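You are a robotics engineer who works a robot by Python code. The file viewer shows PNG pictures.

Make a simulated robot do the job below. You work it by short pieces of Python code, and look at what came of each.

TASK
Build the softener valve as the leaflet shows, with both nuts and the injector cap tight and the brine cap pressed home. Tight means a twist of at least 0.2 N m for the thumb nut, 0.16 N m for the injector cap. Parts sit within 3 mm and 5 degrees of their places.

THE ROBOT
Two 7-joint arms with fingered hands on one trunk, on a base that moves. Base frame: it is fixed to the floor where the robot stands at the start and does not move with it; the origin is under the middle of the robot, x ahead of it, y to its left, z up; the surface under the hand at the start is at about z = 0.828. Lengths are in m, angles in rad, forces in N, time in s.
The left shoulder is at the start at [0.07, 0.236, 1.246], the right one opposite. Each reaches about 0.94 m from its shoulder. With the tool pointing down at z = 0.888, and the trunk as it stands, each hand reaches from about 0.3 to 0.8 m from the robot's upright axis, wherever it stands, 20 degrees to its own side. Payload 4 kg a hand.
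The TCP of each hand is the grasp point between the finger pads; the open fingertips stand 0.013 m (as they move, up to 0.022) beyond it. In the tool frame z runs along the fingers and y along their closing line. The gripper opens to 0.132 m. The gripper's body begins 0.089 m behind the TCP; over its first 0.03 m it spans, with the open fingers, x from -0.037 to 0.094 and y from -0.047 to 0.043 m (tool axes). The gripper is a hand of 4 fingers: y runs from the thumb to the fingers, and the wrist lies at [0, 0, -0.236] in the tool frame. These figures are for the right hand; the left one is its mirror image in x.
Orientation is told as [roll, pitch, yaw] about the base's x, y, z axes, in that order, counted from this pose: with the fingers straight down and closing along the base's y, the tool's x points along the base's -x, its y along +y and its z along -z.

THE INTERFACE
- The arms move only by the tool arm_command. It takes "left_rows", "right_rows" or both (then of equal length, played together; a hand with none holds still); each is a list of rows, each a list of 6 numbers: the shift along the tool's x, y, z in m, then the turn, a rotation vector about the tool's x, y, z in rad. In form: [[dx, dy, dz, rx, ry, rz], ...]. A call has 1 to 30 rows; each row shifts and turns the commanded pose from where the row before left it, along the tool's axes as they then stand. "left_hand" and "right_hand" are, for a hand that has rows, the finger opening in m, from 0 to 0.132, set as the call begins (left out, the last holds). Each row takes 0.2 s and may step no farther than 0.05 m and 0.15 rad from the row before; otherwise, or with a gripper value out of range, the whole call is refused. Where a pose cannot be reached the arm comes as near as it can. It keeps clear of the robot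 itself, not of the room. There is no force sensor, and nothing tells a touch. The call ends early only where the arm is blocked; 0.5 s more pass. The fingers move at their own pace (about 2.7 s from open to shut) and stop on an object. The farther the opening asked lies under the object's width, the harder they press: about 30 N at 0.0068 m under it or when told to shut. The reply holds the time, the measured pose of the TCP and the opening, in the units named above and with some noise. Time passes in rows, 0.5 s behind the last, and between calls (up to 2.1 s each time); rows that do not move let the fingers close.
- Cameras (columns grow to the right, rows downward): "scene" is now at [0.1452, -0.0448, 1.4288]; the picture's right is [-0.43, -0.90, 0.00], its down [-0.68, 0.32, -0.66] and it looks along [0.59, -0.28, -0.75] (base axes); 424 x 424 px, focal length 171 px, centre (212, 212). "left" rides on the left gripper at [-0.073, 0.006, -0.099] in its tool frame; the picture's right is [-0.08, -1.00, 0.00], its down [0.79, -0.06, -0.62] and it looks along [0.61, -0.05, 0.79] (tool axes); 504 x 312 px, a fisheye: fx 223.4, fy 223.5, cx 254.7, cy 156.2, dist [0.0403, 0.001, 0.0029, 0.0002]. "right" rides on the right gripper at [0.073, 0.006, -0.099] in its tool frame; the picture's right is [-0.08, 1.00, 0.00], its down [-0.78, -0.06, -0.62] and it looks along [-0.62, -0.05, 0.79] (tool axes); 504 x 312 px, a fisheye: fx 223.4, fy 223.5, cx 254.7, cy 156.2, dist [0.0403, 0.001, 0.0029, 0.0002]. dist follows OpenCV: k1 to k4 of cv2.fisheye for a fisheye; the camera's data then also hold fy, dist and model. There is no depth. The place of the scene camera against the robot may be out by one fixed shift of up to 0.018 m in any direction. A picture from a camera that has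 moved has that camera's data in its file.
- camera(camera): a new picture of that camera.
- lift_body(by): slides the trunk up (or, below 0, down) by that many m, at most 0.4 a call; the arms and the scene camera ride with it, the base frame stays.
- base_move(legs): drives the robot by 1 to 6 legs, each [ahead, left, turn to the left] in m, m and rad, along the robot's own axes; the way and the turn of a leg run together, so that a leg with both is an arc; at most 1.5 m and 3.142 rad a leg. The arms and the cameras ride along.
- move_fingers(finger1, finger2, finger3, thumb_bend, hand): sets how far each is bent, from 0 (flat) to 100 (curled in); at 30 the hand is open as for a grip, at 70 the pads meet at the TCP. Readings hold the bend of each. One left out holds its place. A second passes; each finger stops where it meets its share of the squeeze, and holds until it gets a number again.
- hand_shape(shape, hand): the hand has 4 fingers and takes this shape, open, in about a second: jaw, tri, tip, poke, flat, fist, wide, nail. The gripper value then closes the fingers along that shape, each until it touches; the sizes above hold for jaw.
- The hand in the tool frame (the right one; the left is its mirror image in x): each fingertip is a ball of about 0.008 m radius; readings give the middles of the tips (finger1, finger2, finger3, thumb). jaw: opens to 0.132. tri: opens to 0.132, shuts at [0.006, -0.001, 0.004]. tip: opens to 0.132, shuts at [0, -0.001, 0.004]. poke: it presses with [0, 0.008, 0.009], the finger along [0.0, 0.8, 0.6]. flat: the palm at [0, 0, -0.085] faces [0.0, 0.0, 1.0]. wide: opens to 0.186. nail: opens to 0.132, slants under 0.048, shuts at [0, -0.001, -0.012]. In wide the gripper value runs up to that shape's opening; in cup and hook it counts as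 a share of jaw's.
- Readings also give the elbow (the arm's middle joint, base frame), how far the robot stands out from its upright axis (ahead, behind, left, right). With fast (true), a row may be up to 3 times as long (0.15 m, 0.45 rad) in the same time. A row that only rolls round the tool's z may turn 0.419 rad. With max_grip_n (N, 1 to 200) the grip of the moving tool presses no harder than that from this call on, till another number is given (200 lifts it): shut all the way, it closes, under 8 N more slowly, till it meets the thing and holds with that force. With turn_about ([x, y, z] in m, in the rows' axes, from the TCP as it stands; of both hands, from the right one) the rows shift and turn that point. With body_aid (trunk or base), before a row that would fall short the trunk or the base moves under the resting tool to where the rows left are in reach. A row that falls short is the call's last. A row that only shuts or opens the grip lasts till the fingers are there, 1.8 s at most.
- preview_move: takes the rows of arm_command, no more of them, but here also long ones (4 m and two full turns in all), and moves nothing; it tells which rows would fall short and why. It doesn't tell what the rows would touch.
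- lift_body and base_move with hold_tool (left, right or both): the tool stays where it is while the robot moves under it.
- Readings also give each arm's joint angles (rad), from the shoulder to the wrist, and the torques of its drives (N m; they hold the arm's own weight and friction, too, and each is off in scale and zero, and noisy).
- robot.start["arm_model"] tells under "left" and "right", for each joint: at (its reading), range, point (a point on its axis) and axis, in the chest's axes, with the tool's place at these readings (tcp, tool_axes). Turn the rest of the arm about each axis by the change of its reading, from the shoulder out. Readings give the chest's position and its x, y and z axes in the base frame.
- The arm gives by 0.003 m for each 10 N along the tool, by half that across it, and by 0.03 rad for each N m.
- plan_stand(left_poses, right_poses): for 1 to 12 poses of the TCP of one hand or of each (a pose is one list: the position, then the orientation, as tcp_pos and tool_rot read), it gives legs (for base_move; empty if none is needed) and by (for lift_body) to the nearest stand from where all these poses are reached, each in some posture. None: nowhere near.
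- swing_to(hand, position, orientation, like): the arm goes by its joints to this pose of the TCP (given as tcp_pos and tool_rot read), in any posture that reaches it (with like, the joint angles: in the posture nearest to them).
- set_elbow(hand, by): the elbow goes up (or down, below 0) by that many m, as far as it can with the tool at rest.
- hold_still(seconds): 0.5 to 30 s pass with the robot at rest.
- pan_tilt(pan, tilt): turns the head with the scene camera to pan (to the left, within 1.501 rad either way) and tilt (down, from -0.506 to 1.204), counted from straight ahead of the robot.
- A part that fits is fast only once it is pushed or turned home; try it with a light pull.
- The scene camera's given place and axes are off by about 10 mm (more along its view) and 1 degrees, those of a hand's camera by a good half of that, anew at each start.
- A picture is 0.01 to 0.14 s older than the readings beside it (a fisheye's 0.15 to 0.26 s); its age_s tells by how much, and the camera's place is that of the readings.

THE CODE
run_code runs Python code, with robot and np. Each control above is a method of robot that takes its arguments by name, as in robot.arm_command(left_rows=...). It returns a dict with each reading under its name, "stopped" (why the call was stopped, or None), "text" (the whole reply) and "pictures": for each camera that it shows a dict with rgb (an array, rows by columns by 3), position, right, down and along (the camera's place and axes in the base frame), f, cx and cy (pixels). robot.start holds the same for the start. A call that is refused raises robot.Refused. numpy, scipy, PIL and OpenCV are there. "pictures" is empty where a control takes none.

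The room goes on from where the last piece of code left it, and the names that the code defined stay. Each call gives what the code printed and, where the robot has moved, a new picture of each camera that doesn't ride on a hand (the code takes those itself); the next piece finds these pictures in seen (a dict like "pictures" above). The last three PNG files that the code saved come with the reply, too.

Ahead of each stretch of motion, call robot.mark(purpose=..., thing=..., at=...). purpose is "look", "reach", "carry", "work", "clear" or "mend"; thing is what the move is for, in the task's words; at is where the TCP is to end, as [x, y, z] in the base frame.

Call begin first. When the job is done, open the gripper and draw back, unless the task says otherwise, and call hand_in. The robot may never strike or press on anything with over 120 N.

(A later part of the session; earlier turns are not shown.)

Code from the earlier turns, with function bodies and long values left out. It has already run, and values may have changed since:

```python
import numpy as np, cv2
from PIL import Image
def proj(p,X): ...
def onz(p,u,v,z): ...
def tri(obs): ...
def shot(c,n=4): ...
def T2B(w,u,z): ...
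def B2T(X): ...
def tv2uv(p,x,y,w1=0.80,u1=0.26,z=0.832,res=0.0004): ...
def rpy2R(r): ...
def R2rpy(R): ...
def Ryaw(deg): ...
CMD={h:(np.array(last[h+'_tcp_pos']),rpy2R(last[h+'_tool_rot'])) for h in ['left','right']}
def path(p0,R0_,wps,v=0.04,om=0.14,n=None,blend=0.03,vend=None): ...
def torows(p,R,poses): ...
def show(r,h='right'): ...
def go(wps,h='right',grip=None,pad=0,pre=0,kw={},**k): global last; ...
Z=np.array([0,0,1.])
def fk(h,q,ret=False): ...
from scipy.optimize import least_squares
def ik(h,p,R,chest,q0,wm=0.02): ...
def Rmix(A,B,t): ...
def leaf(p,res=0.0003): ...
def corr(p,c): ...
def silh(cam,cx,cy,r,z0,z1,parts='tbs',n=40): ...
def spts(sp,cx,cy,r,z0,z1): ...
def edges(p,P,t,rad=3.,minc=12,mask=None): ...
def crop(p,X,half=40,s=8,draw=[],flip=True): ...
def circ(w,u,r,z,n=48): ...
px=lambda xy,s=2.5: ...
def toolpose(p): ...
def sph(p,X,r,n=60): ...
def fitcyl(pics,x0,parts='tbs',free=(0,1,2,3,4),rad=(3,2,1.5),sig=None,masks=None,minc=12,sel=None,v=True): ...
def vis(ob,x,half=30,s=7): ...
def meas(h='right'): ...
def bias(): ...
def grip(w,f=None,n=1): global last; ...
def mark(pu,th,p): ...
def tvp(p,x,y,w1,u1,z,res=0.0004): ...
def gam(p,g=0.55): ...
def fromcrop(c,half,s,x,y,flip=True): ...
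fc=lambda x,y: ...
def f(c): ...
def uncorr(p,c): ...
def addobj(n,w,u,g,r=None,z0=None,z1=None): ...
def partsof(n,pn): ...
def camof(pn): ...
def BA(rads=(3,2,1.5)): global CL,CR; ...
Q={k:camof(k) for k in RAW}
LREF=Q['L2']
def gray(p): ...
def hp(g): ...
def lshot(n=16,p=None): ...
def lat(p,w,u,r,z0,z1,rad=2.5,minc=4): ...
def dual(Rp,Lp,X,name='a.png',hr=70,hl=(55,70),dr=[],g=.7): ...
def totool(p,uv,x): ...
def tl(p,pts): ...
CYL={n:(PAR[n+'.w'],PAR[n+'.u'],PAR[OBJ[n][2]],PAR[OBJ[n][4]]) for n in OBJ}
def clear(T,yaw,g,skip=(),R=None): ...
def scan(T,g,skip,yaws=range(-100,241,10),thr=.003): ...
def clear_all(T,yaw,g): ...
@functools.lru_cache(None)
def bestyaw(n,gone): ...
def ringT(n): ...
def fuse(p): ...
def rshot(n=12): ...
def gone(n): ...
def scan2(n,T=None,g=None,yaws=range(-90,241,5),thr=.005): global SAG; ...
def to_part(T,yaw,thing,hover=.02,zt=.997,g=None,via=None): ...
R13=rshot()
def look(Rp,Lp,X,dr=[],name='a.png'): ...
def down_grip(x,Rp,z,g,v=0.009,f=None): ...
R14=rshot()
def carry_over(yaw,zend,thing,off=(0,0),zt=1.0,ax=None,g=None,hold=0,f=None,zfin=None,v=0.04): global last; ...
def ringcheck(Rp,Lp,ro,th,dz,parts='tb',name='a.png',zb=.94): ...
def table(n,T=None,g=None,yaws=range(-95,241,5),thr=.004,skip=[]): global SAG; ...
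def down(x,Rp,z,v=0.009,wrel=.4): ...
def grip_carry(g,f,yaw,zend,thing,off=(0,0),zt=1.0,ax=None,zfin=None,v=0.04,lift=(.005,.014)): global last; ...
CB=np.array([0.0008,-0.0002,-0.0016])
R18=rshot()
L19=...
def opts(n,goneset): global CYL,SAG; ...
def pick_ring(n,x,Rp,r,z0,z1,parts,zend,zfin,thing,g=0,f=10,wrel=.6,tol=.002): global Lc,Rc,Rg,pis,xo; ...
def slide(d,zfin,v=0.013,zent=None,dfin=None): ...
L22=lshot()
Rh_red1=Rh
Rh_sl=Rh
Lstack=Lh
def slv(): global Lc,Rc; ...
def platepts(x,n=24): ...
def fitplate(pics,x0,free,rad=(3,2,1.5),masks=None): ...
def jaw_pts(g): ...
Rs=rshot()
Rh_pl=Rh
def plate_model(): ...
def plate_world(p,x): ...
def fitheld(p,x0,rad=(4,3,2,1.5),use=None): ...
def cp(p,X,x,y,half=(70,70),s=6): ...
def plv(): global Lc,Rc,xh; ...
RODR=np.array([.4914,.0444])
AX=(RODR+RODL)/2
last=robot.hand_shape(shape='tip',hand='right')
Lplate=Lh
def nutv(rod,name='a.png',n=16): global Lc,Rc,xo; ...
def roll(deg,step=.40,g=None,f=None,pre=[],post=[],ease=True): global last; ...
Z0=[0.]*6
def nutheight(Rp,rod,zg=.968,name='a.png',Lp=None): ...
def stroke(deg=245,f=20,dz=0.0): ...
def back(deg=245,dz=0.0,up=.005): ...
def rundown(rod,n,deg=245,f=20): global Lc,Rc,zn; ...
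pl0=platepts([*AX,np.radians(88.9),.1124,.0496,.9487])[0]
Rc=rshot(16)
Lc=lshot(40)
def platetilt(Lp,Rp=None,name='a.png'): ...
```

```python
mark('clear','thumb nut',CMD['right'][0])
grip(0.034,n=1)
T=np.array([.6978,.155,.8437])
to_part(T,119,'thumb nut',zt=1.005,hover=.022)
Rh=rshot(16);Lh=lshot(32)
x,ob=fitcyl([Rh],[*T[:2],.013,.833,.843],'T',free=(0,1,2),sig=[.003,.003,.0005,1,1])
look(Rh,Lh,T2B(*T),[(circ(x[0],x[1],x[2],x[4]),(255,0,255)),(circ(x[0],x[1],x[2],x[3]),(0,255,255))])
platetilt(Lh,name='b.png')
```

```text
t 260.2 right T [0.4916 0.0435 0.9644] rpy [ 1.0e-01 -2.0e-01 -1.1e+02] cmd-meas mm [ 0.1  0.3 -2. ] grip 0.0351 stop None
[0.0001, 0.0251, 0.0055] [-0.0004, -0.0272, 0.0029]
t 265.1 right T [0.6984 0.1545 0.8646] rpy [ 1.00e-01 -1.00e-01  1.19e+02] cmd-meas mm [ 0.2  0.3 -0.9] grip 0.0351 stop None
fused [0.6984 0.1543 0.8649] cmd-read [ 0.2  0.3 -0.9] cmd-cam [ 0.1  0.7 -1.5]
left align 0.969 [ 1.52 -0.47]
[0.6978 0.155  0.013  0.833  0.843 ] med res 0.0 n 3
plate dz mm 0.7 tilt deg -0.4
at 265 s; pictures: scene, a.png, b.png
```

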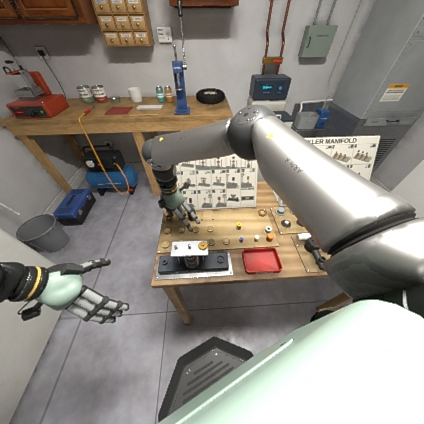

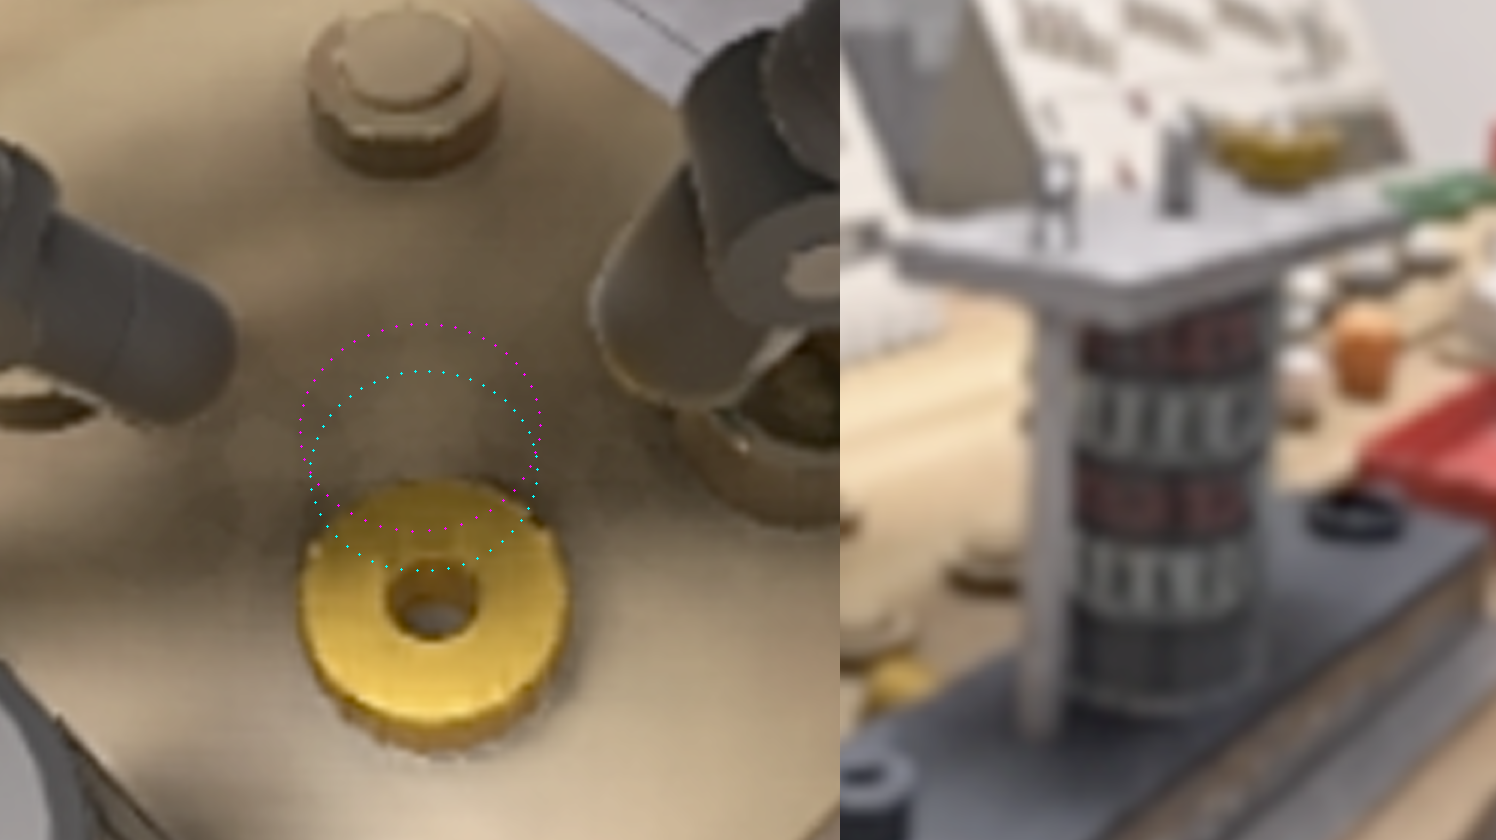

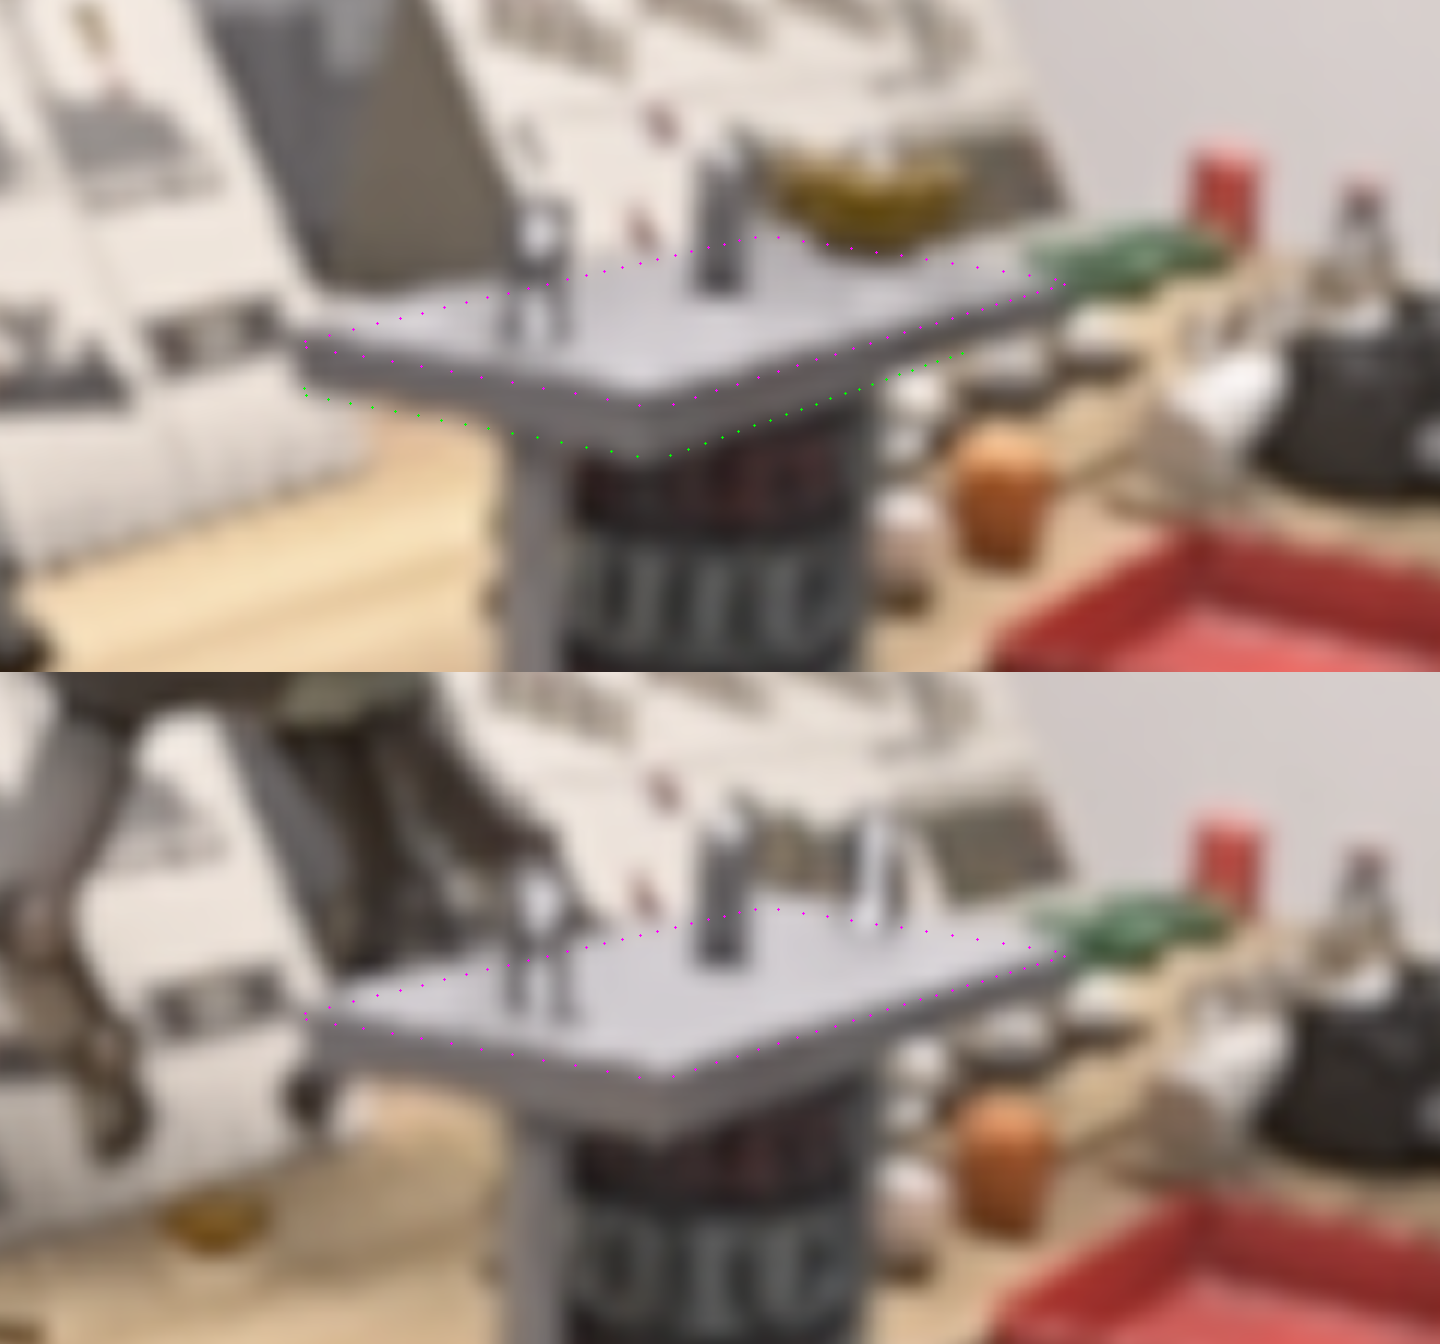

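```python
uv=fromcrop(proj(Rh,T2B(*T)),70,6,434,600);X=B2T(onz(Rh,*uv,.843));print(X)
x,ob=fitcyl([Rh],[*X[:2],.013,.833,.843],'T',free=(0,1,2),sig=[.003,.003,.0005,1,1]);xnl=x
dr=[(circ(.6978,.155,.013,.843),(255,0,255)),(circ(*x[:2],.013,.843),(0,255,255))]
Xm=T2B(.705,.15,.84)
ims=[crop(gam(p,.8),Xm,h,300//(2*h),dr) for p,h in[(LREF,15),(L19,15),(L22,15),(Lstack,15),(Lplate,15),(Rh_red1,50),(R14,50),(Rh_sl,30),(Rs,30),(Rh_pl,30)]]
Image.fromarray(np.vstack([np.hstack(ims[:5]),np.hstack(ims[5:])])).save('a.png')
xc,ob=fitcyl([Rh,R13,Rh_red1,Q['R2'],Q['R1'],R18],[.7149,.0882,.018,.831,.882],'tbs',rad=(4,3,2,1.5))
CYL['nutL']=(*x[:2],.0132,.843)
table('nutL',np.array([*x[:2],.8437]),.034,range(-80,200,5),.004)
Image.fromarray(crop(gam(Rh,.8),(252,156),(252,156),2.6,[(circ(*xc[:3],xc[4]),(255,0,255))])).save('b.png')
```

```text
[0.71425138 0.14222543 0.843     ]
[0.7137 0.1426 0.0132 0.833  0.843 ] med res 0.13 n 39
[0.7152 0.0888 0.0183 0.831  0.8806] med res 0.24 n 274
nutL 20:5 cap/-10 red1 | 25:9 cap/-6 red1 | 30:10 leaflet/0 red1 | 35:9 leaflet/-7 red1 | 40:8 red1/-10 red1 | 45:7 leaflet/-10 red1 | 50:7 leaflet/-10 red1 | 55:6 leaflet/-9 red1 | 60:6 leaflet/-4 white1 | 65:6 leaflet/-4 white1 | 70:6 leaflet/-1 white1 | 75:6 leaflet/3 white1 | 80:6 leaflet/2 white1 | 85:6 leaflet/-1 white1 | 90:7 leaflet/-4 white2 | 95:5 white2/-9 white2 | 100:5 white2/-10 white2 | 105:5 white2/-9 white2 | 110:5 white2/-5 white2 | 115:5 cap/-0 cap
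at 265 s; pictures: a.png, b.png
```

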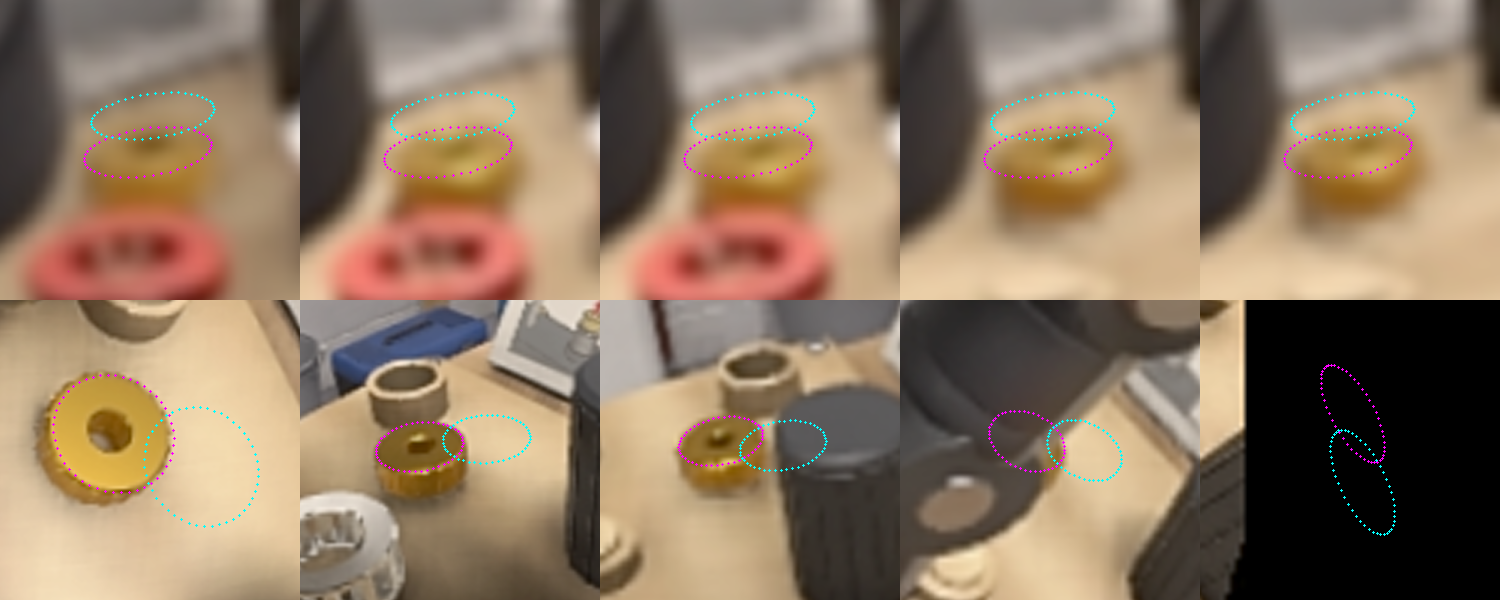

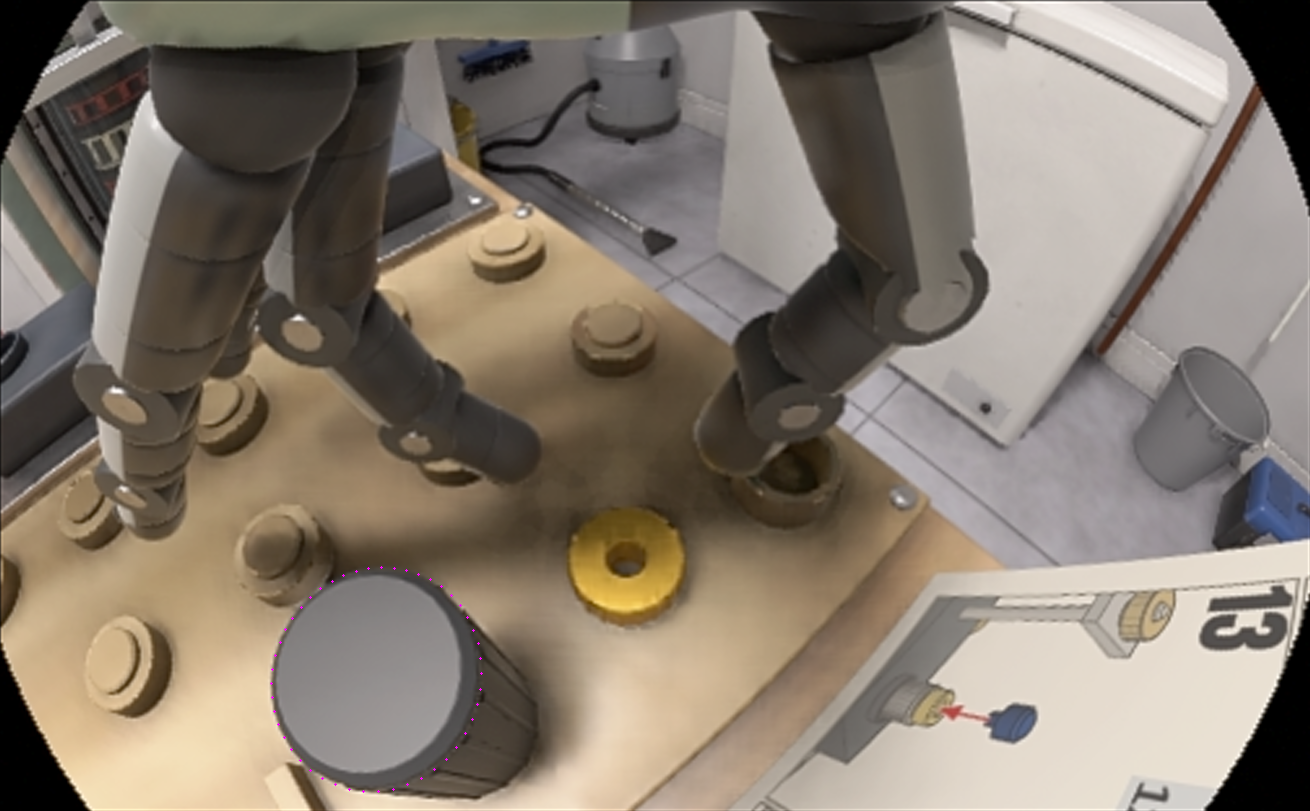

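```python
import inspect
Rp=rshot();Lp=lshot();S=shot('scene')
Image.fromarray(cv2.resize(gam(Rp,.7)['rgb'][::-1,::-1],None,fx=2.5,fy=2.5,interpolation=cv2.INTER_CUBIC)).save('a.png')
Image.fromarray(cv2.resize(gam(Lp,.7)['rgb'][::-1,::-1],None,fx=2.5,fy=2.5,interpolation=cv2.INTER_CUBIC)).save('b.png')
Image.fromarray(cv2.resize(S['rgb'],None,fx=2.5,fy=2.5,interpolation=cv2.INTER_CUBIC)).save('c.png')
print(B2T(CMD['right'][0]))
```

```text
fused [0.6984 0.1543 0.8649] cmd-read [ 0.2  0.3 -0.9] cmd-cam [ 0.1  0.7 -1.5]
left align 0.969 [ 1.52 -0.46]
[0.6986 0.1548 0.8637]
at 265 s; pictures: a.png, b.png, c.png
```

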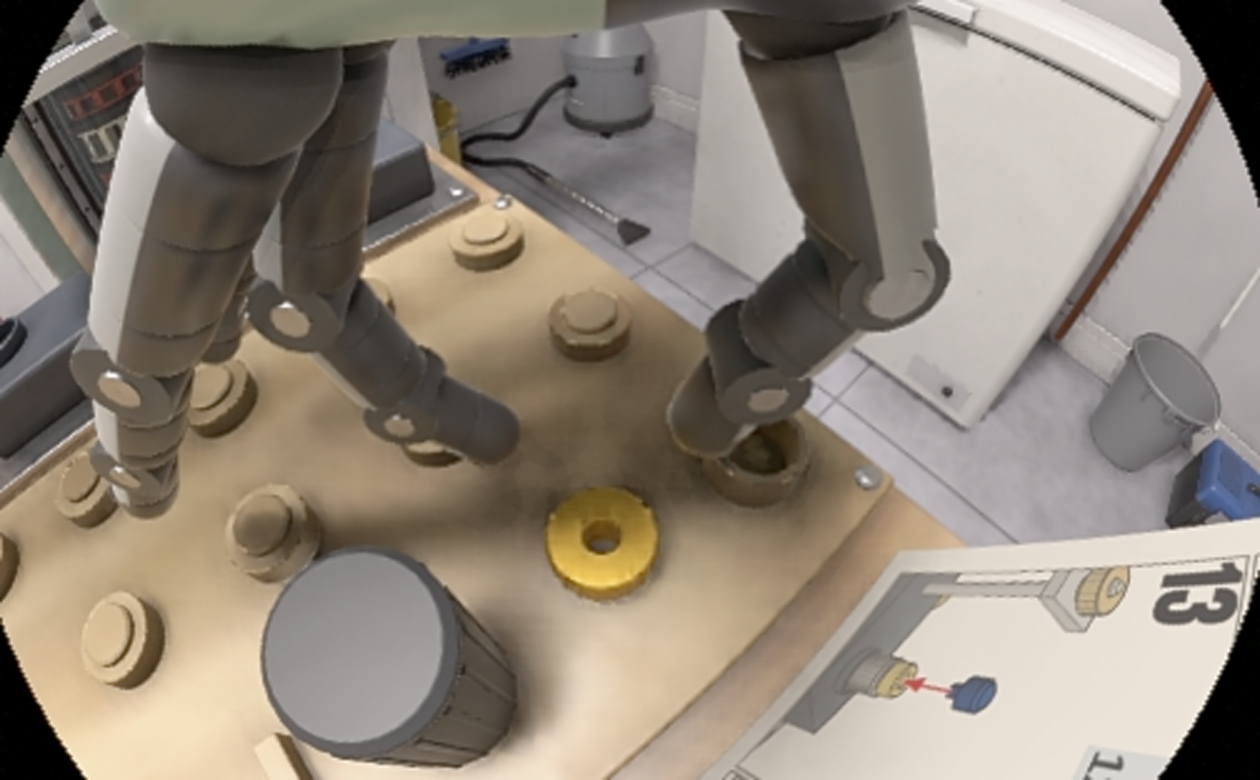

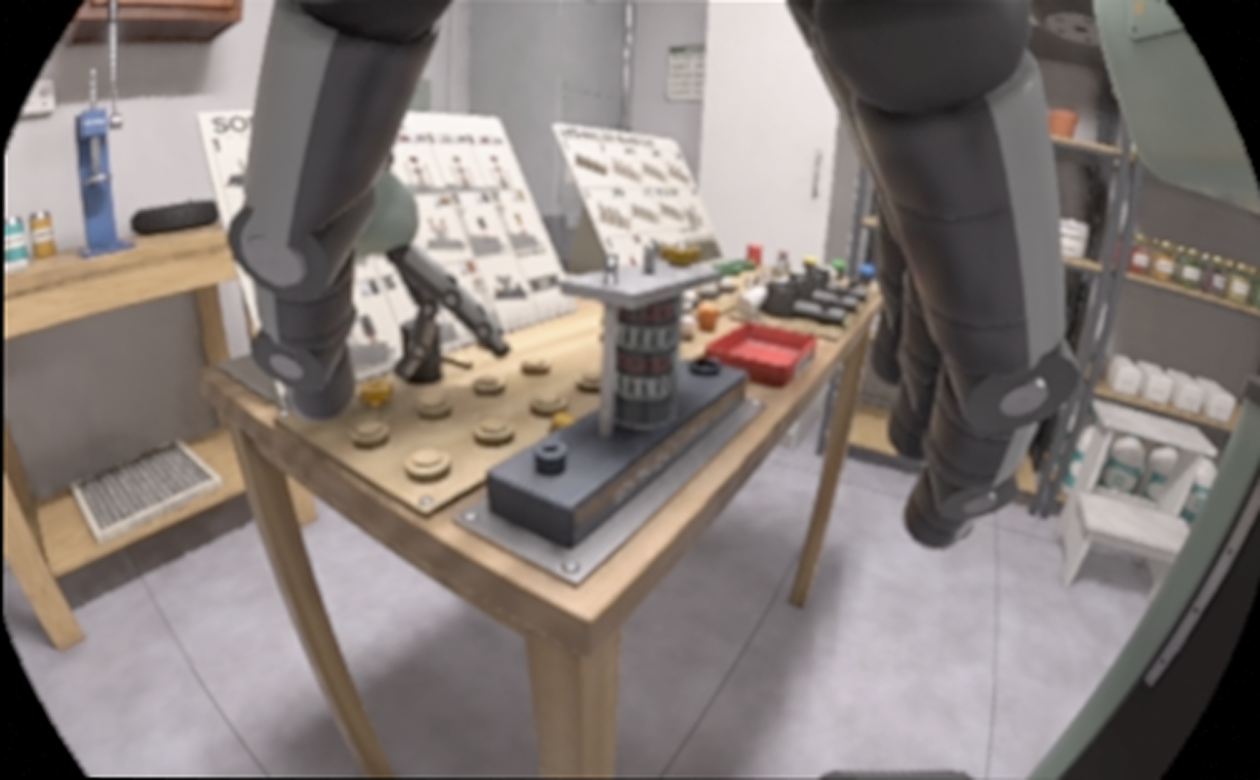

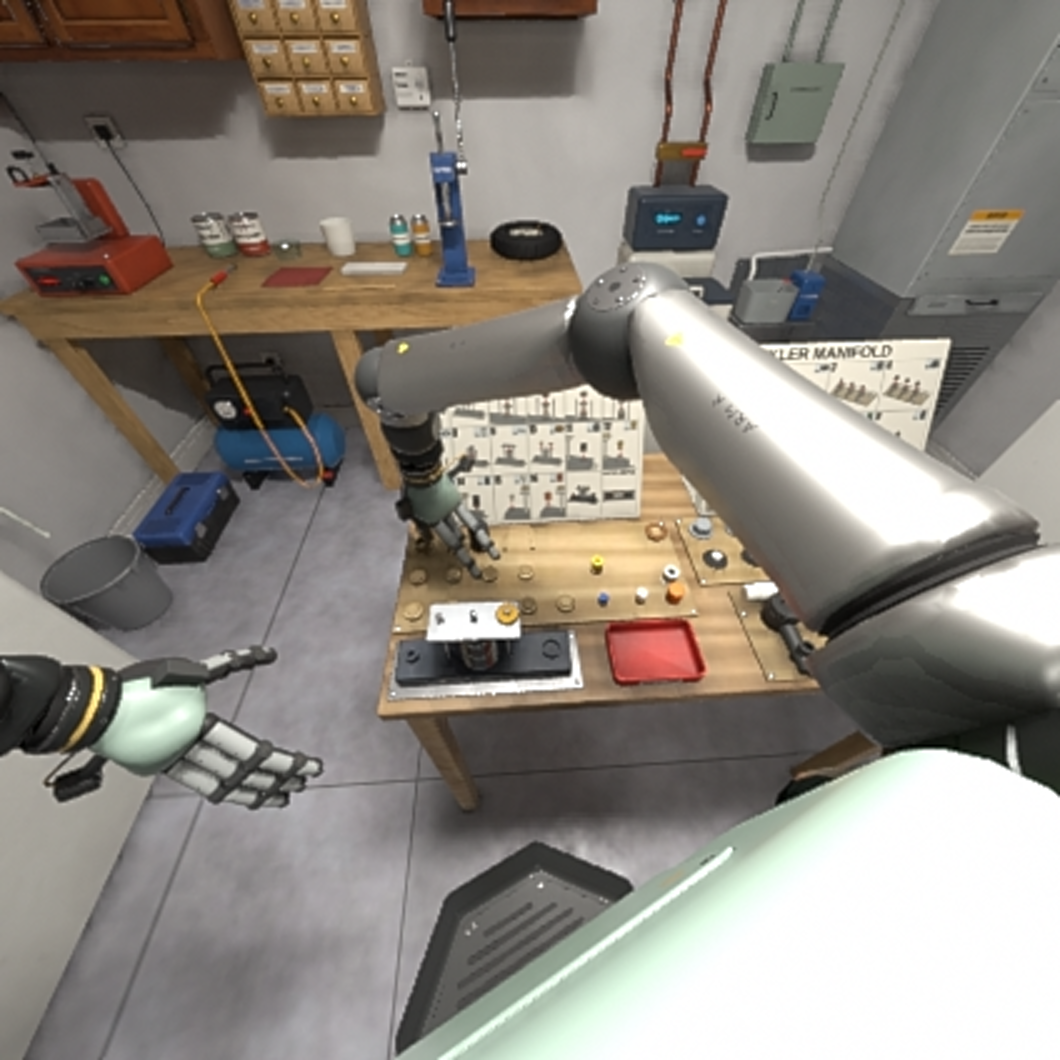

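```python
x,ob=fitcyl([Rp],[0.7137,0.1426,.0131,.834,.843],'tb',free=(0,1,4),sig=[.003,.003,.0005,1,.001])
x2,ob2=fitcyl([Rp],[0.7137,0.1426,.0131,.834,.843],'tb',free=(0,1),sig=[.003,.003,.0005,1,.001])
Image.fromarray(vis(ob,x,40,10)).save('a.png')
table('nutL',[0.7137,0.1426,.8437],.034,range(40,131,5),thr=.002)
for y in range(70,121,10):
    print(y,[ (round(clear([0.7137,0.1426,z],y,.034,['nutL'])[0]*1e3,1)) for z in (.8437,.85,.865)])
# path check from here to above the nut
for y in (85,95,105):
    print(y,[ (round(c*1e3,1),k) for c,k in [clear([0.6984+(.7137-.6984)*s,0.1543+(.1426-.1543)*s,.865],119+(y-119)*s,.034) for s in np.linspace(0,1,6)]])
print(last['right_fingertips'],last['right_grip_width'])
```

```text
[0.7144 0.142  0.0131 0.834  0.8452] med res 0.21 n 35
[0.7135 0.1428 0.0131 0.834  0.843 ] med res 0.23 n 30
nutL 40:8 red1/-10 red1 | 45:7 leaflet/-10 red1 | 50:7 leaflet/-10 red1 | 55:6 leaflet/-9 red1 | 60:6 leaflet/-4 white1 | 65:6 leaflet/-4 white1 | 70:6 leaflet/-1 white1 | 75:6 leaflet/3 white1 | 80:6 leaflet/2 white1 | 85:6 leaflet/-2 white1 | 90:7 leaflet/-4 white2 | 95:5 white2/-9 white2 | 100:5 white2/-10 white2 | 105:5 white2/-9 white2 | 110:5 white2/-5 white2 | 115:5 cap/-1 cap
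70 [np.float64(5.6), np.float64(9.5), np.float64(18.8)]
80 [np.float64(6.0), np.float64(9.9), np.float64(19.2)]
90 [np.float64(7.0), np.float64(11.0), np.float64(20.3)]
100 [np.float64(4.7), np.float64(11.0), np.float64(20.4)]
110 [np.float64(4.7), np.float64(11.0), np.float64(13.9)]
120 [np.float64(1.9), np.float64(5.8), np.float64(6.8)]
85 [(np.float64(16.9), 'nutL'), (np.float64(14.4), 'nutL'), (np.float64(12.7), 'nutL'), (np.float64(12.0), 'nutL'), (np.float64(12.1), 'nutL'), (np.float64(12.7), 'nutL')]
95 [(np.float64(16.9), 'nutL'), (np.float64(14.7), 'nutL'), (np.float64(13.2), 'nutL'), (np.float64(12.5), 'nutL'), (np.float64(12.4), 'nutL'), (np.float64(12.7), 'nutL')]
105 [(np.float64(16.9), 'nutL'), (np.float64(15.0), 'nutL'), (np.float64(13.7), 'nutL'), (np.float64(12.9), 'nutL'), (np.float64(12.7), 'nutL'), (np.float64(12.7), 'nutL')]
[[0.0224, 0.1023, -0.0116], [0.0001, 0.0251, 0.0055], [-0.0231, 0.1027, -0.0122], [-0.0004, -0.0272, 0.0029]] 0.0351
at 265 s; pictures: a.png
```

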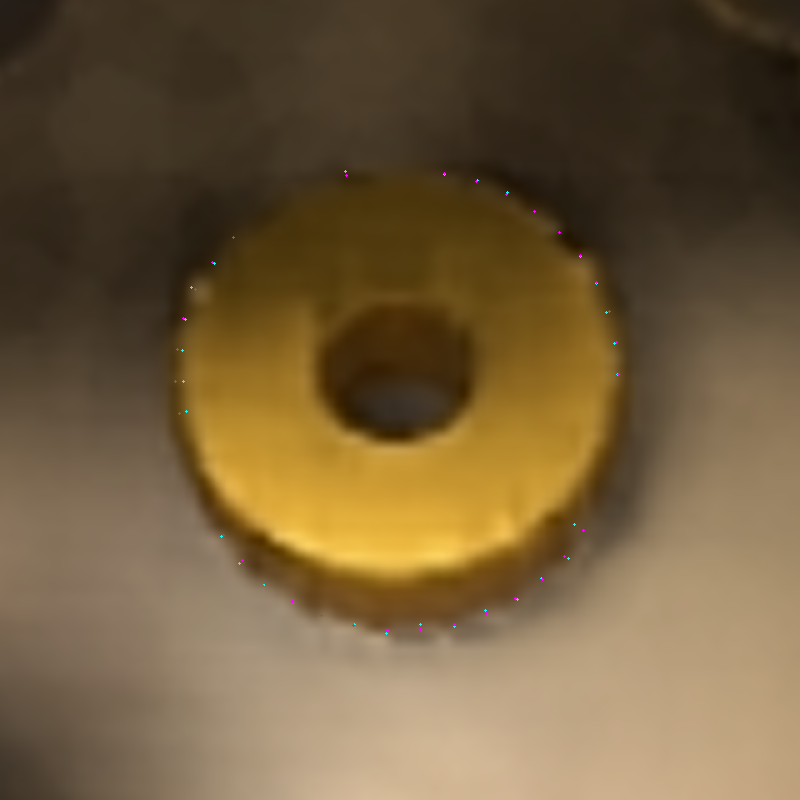

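```python
xnl=np.array([0.7139,0.1425]);Rt=Ryaw(82)
mark('reach','thumb nut',T2B(*xnl,.8437))
p,R=CMD['right'];rel=B2T(p-Rp['tcp'])
t=T2B(*(np.r_[xnl,.8437]+.6*CB+.4*rel))
go([(np.r_[t[:2],p[2]-.002],Rt),(t,Rt)],v=0.008,om=.12,blend=0.005)
Rp2=rshot()
x,ob=fitcyl([Rp2],[*xnl,.0131,.834,.8435],'tb',free=(0,1),sig=[.003,.003,.0005,1,.001])
T=B2T(Rp2['tcp']);print('nut-tcp tool',(Rp2['R'].T@T2B(*(x[:2]-T[:2]),0)*1e3).round(1))
Image.fromarray(crop(gam(Rp2,.7),T2B(*xnl,.843),(90,60),6,[(circ(*x[:3],x[4]),(255,0,255))])).save('a.png')
```

```text
t 267.3 right T [0.7137 0.1431 0.844 ] rpy [-0.1  0.3 81.8] cmd-meas mm [ 0.7 -0.5 -2. ] grip 0.0351 stop None
fused [0.7133 0.1431 0.8436] cmd-read [ 0.7 -0.5 -2. ] cmd-cam [ 1.6 -0.6 -1.2]
[0.7148 0.1424 0.0131 0.834  0.8435] med res 0.27 n 8
nut-tcp tool [ 1.  -1.3  0. ]
at 267 s; pictures: scene, a.png
```

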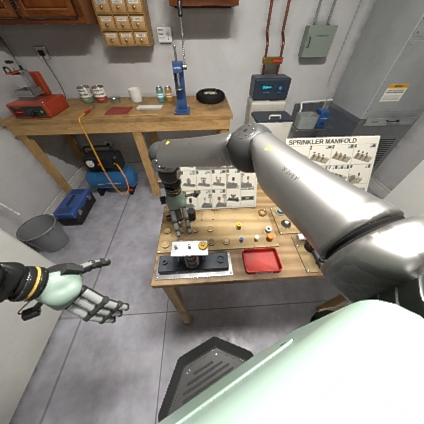

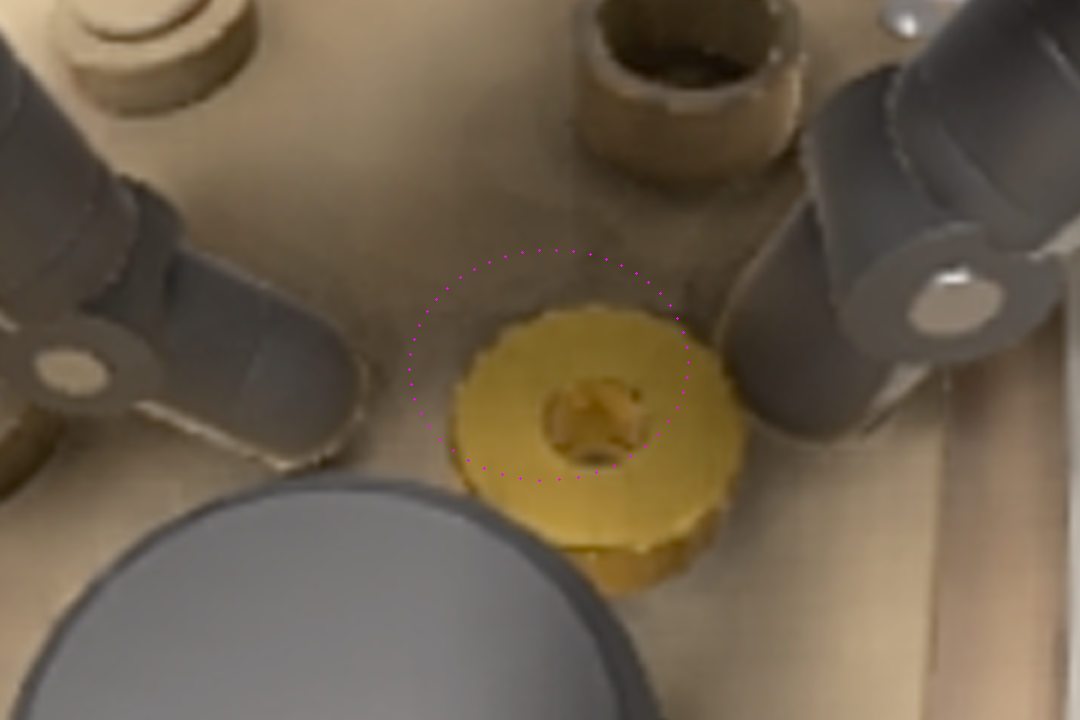

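```python
c1=proj(Rp,T2B(0.7144,0.142,(.834+.8452)/2));c2=proj(Rp2,T2B(*xnl,.843))
# top centres
u1=np.array([c1[0]-40+(800-397)/10,c1[1]-40+(800-372)/10])
u2=np.array([c2[0]-90+(1080-598)/6,c2[1]-60+(720-425)/6])
for z in (.835,.84,.843,.846,.85,.855,.86):
    print(z,B2T(onz(Rp,*u1,z)).round(4),B2T(onz(Rp2,*u2,z)).round(4))
Rp3=rshot();Lp3=lshot()
a=crop(gam(Rp3,.7),T2B(*xnl,.843),(60,50),6)
b=np.vstack([crop(gam(q,.8),T2B(*xnl,.843),(25,12.5),12,[(circ(*xnl,.013,.843),(255,0,255))]) for q in (Lp,Lp3)])
Image.fromarray(np.hstack([a,b])).save('a.png')
```

```text
0.835 [0.7113 0.1443 0.835 ] [0.7196 0.1412 0.835 ]
0.84 [0.713 0.143 0.84 ] [0.7202 0.1381 0.84  ]
0.843 [0.714  0.1422 0.843 ] [0.7205 0.1363 0.843 ]
0.846 [0.7151 0.1415 0.846 ] [0.7209 0.1345 0.846 ]
0.85 [0.7164 0.1404 0.85  ] [0.7213 0.1321 0.85  ]
0.855 [0.7181 0.1391 0.855 ] [0.7219 0.1291 0.855 ]
0.86 [0.7198 0.1378 0.86  ] [0.7224 0.126  0.86  ]
fused [0.7133 0.1431 0.8436] cmd-read [ 0.7 -0.5 -2. ] cmd-cam [ 1.6 -0.6 -1.2]
left align 0.969 [ 1.53 -0.48]
at 267 s; pictures: a.png
```

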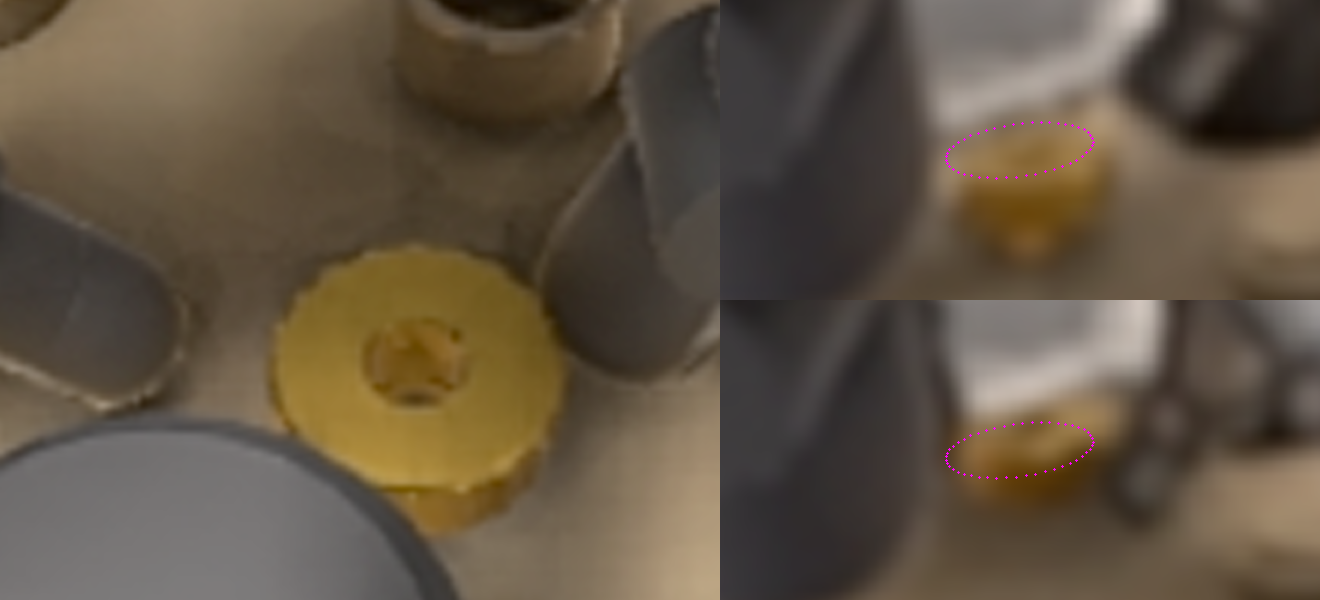

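```python
def allc(): return [(circ(*CYL[n][:3],CYL[n][3]),(255,0,255)) for n in ['cap','red1','white1','white2','seal1']]+[(circ(0.714,0.1422,.013,.843),(0,255,255)),(circ(0.7205,0.1363,.013,.843),(0,255,0)),(circ(0.6978,0.155,.013,.843),(255,0,0))]
Image.fromarray(crop(gam(Rp,.6),T2B(*xnl,.843),(120,90),6,allc())).save('a.png')
Image.fromarray(crop(gam(Rp3,.6),T2B(*xnl,.843),(120,90),6,allc())).save('b.png')
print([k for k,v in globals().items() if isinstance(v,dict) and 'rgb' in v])
```

```text
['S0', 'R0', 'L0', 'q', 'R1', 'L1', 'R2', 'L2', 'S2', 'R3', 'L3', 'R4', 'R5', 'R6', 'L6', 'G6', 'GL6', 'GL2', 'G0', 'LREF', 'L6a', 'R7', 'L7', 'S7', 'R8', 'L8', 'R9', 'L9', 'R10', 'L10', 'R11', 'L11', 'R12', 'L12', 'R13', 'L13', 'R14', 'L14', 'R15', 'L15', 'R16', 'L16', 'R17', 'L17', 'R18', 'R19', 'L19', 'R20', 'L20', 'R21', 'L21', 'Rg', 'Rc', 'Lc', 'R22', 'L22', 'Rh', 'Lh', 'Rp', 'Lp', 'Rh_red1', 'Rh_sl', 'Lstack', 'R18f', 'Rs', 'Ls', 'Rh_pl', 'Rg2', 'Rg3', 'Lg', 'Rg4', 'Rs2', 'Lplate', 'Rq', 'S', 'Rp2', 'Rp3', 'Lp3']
at 267 s; pictures: a.png, b.png
```

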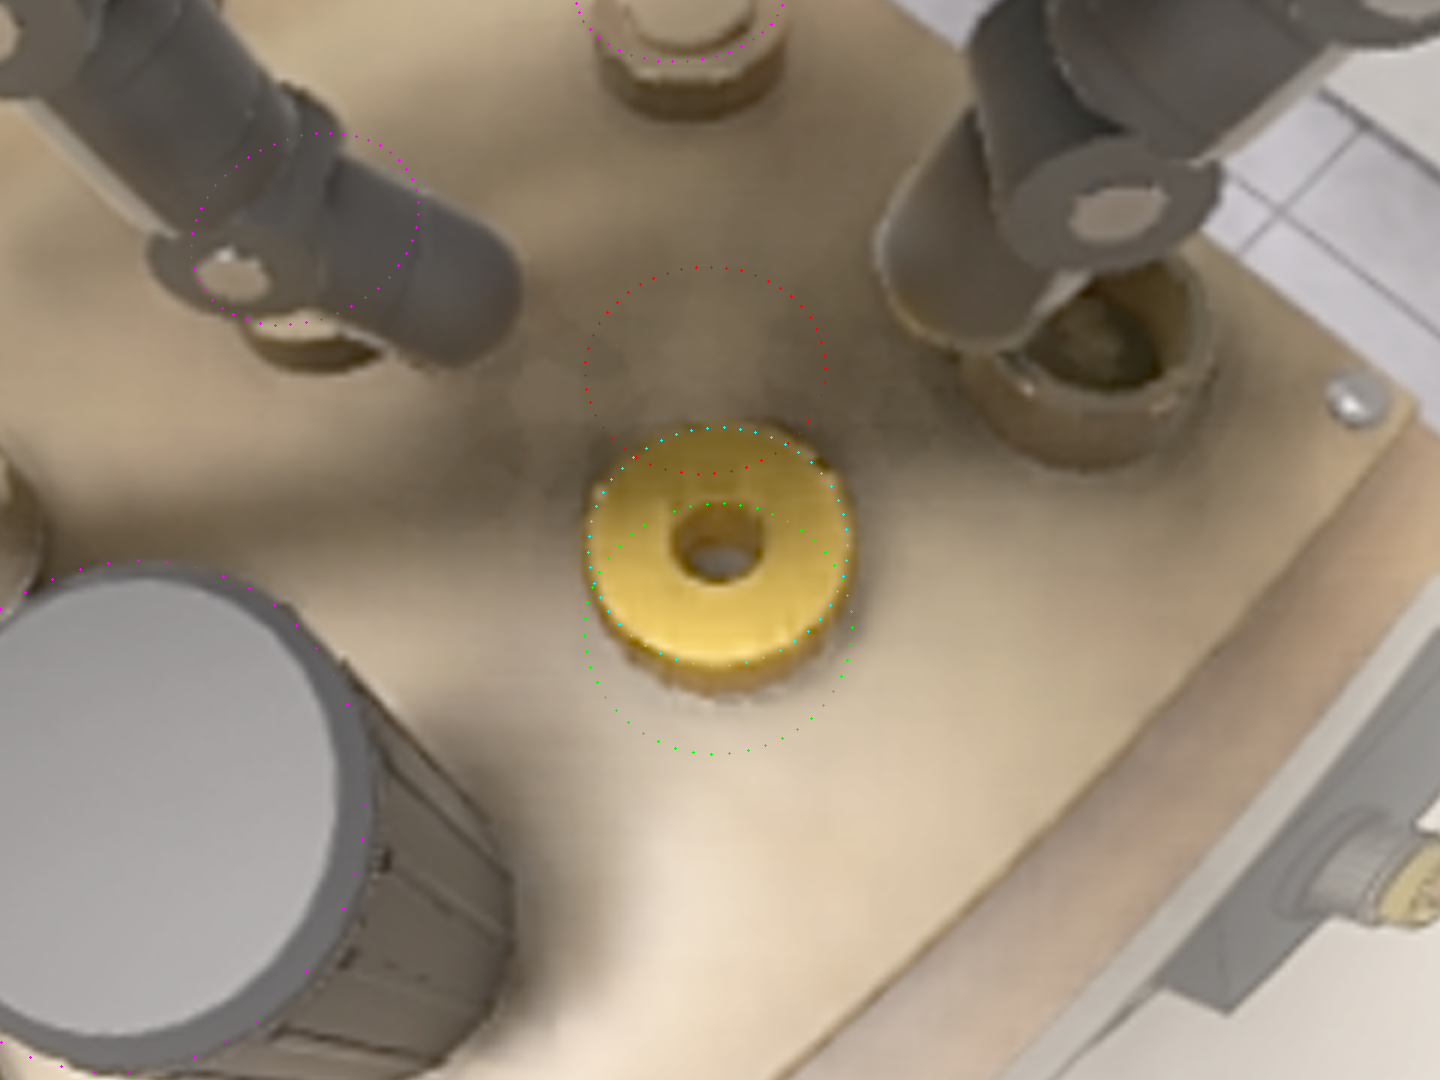

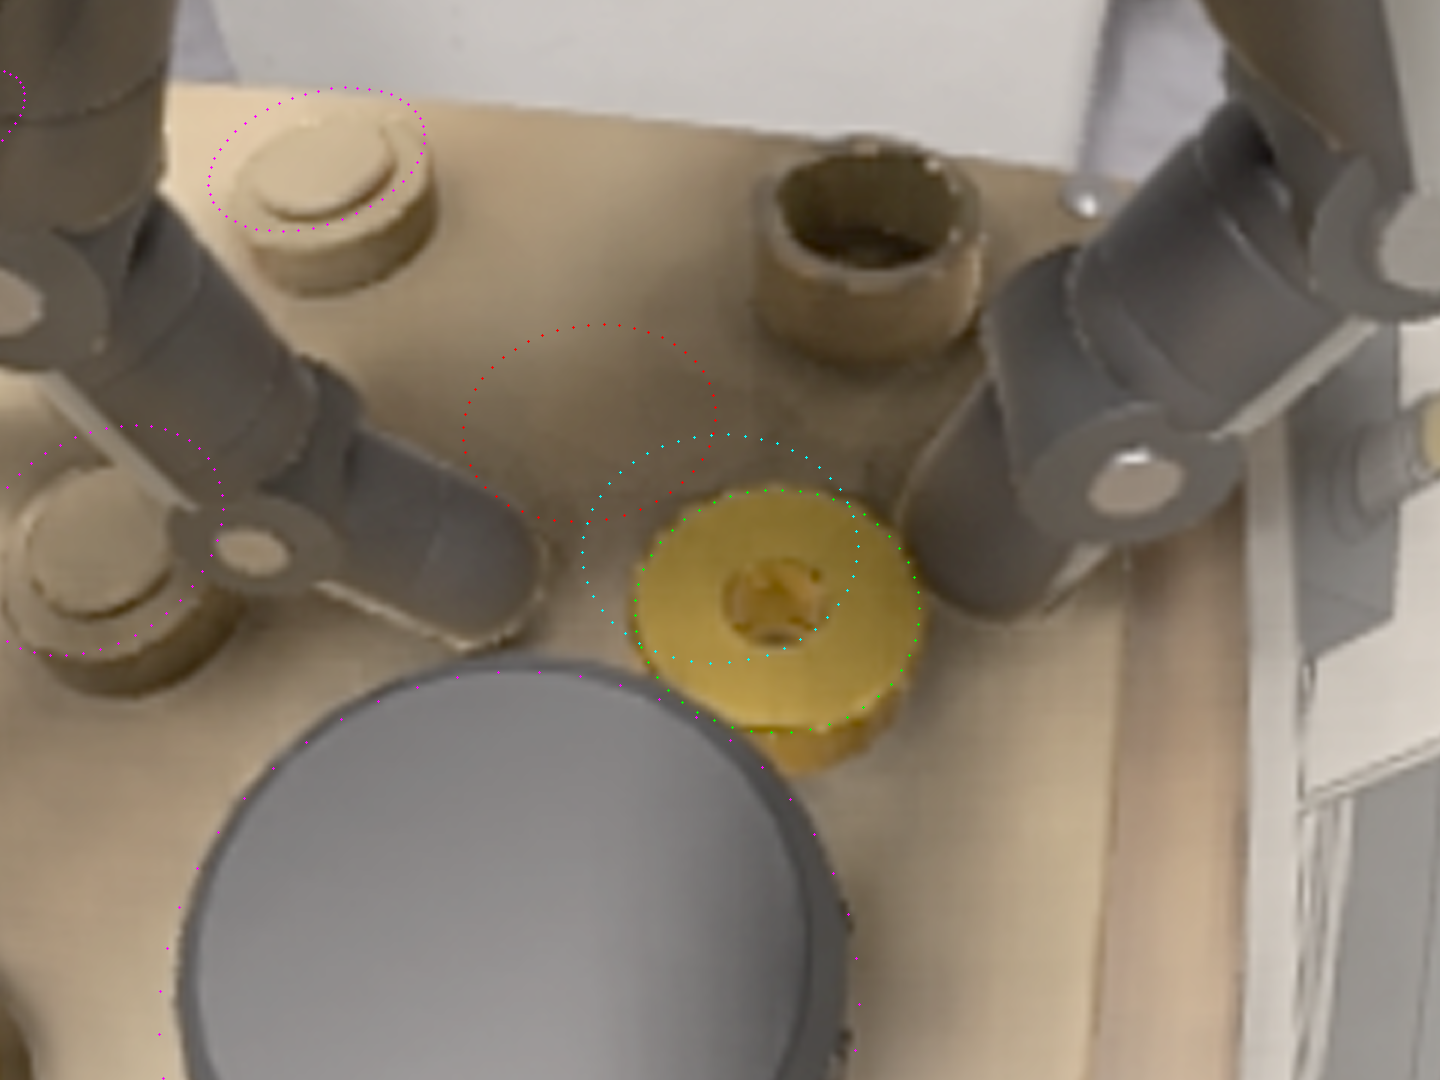

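```python
x3,ob=fitcyl([Rp3],[0.7205,0.1363,.0131,.834,.843],'T',free=(0,1),sig=[.003,.003,.0005,1,.001])
last=robot.hold_still(seconds=0.5);show(last)
Rp4=rshot()
x4,ob=fitcyl([Rp4],[0.7205,0.1363,.0131,.834,.843],'T',free=(0,1),sig=[.003,.003,.0005,1,.001])
Image.fromarray(np.hstack([crop(gam(q,.6),T2B(*xnl,.843),(60,60),6,[(circ(*x3[:3],.843),(255,0,255))]) for q in (Rp3,Rp4)])).save('a.png')
print(last['right_fingertips'])
```

```text
[0.7207 0.1368 0.0131 0.834  0.843 ] med res 0.31 n 40
t 267.8 right T [0.7157 0.1415 0.8426] rpy [-0.1  0.2 81.8] cmd-meas mm [-1.3  1.1 -0.6] grip 0.0351 stop None
fused [0.7153 0.142  0.843 ] cmd-read [-1.3  1.1 -0.6] cmd-cam [-0.4  0.  -1.3]
[0.7219 0.1362 0.0131 0.834  0.843 ] med res 0.26 n 42
[[0.0224, 0.1023, -0.0116], [0.0001, 0.0251, 0.0055], [-0.0231, 0.1027, -0.0122], [-0.0004, -0.0272, 0.0029]]
at 268 s; pictures: scene, a.png
```

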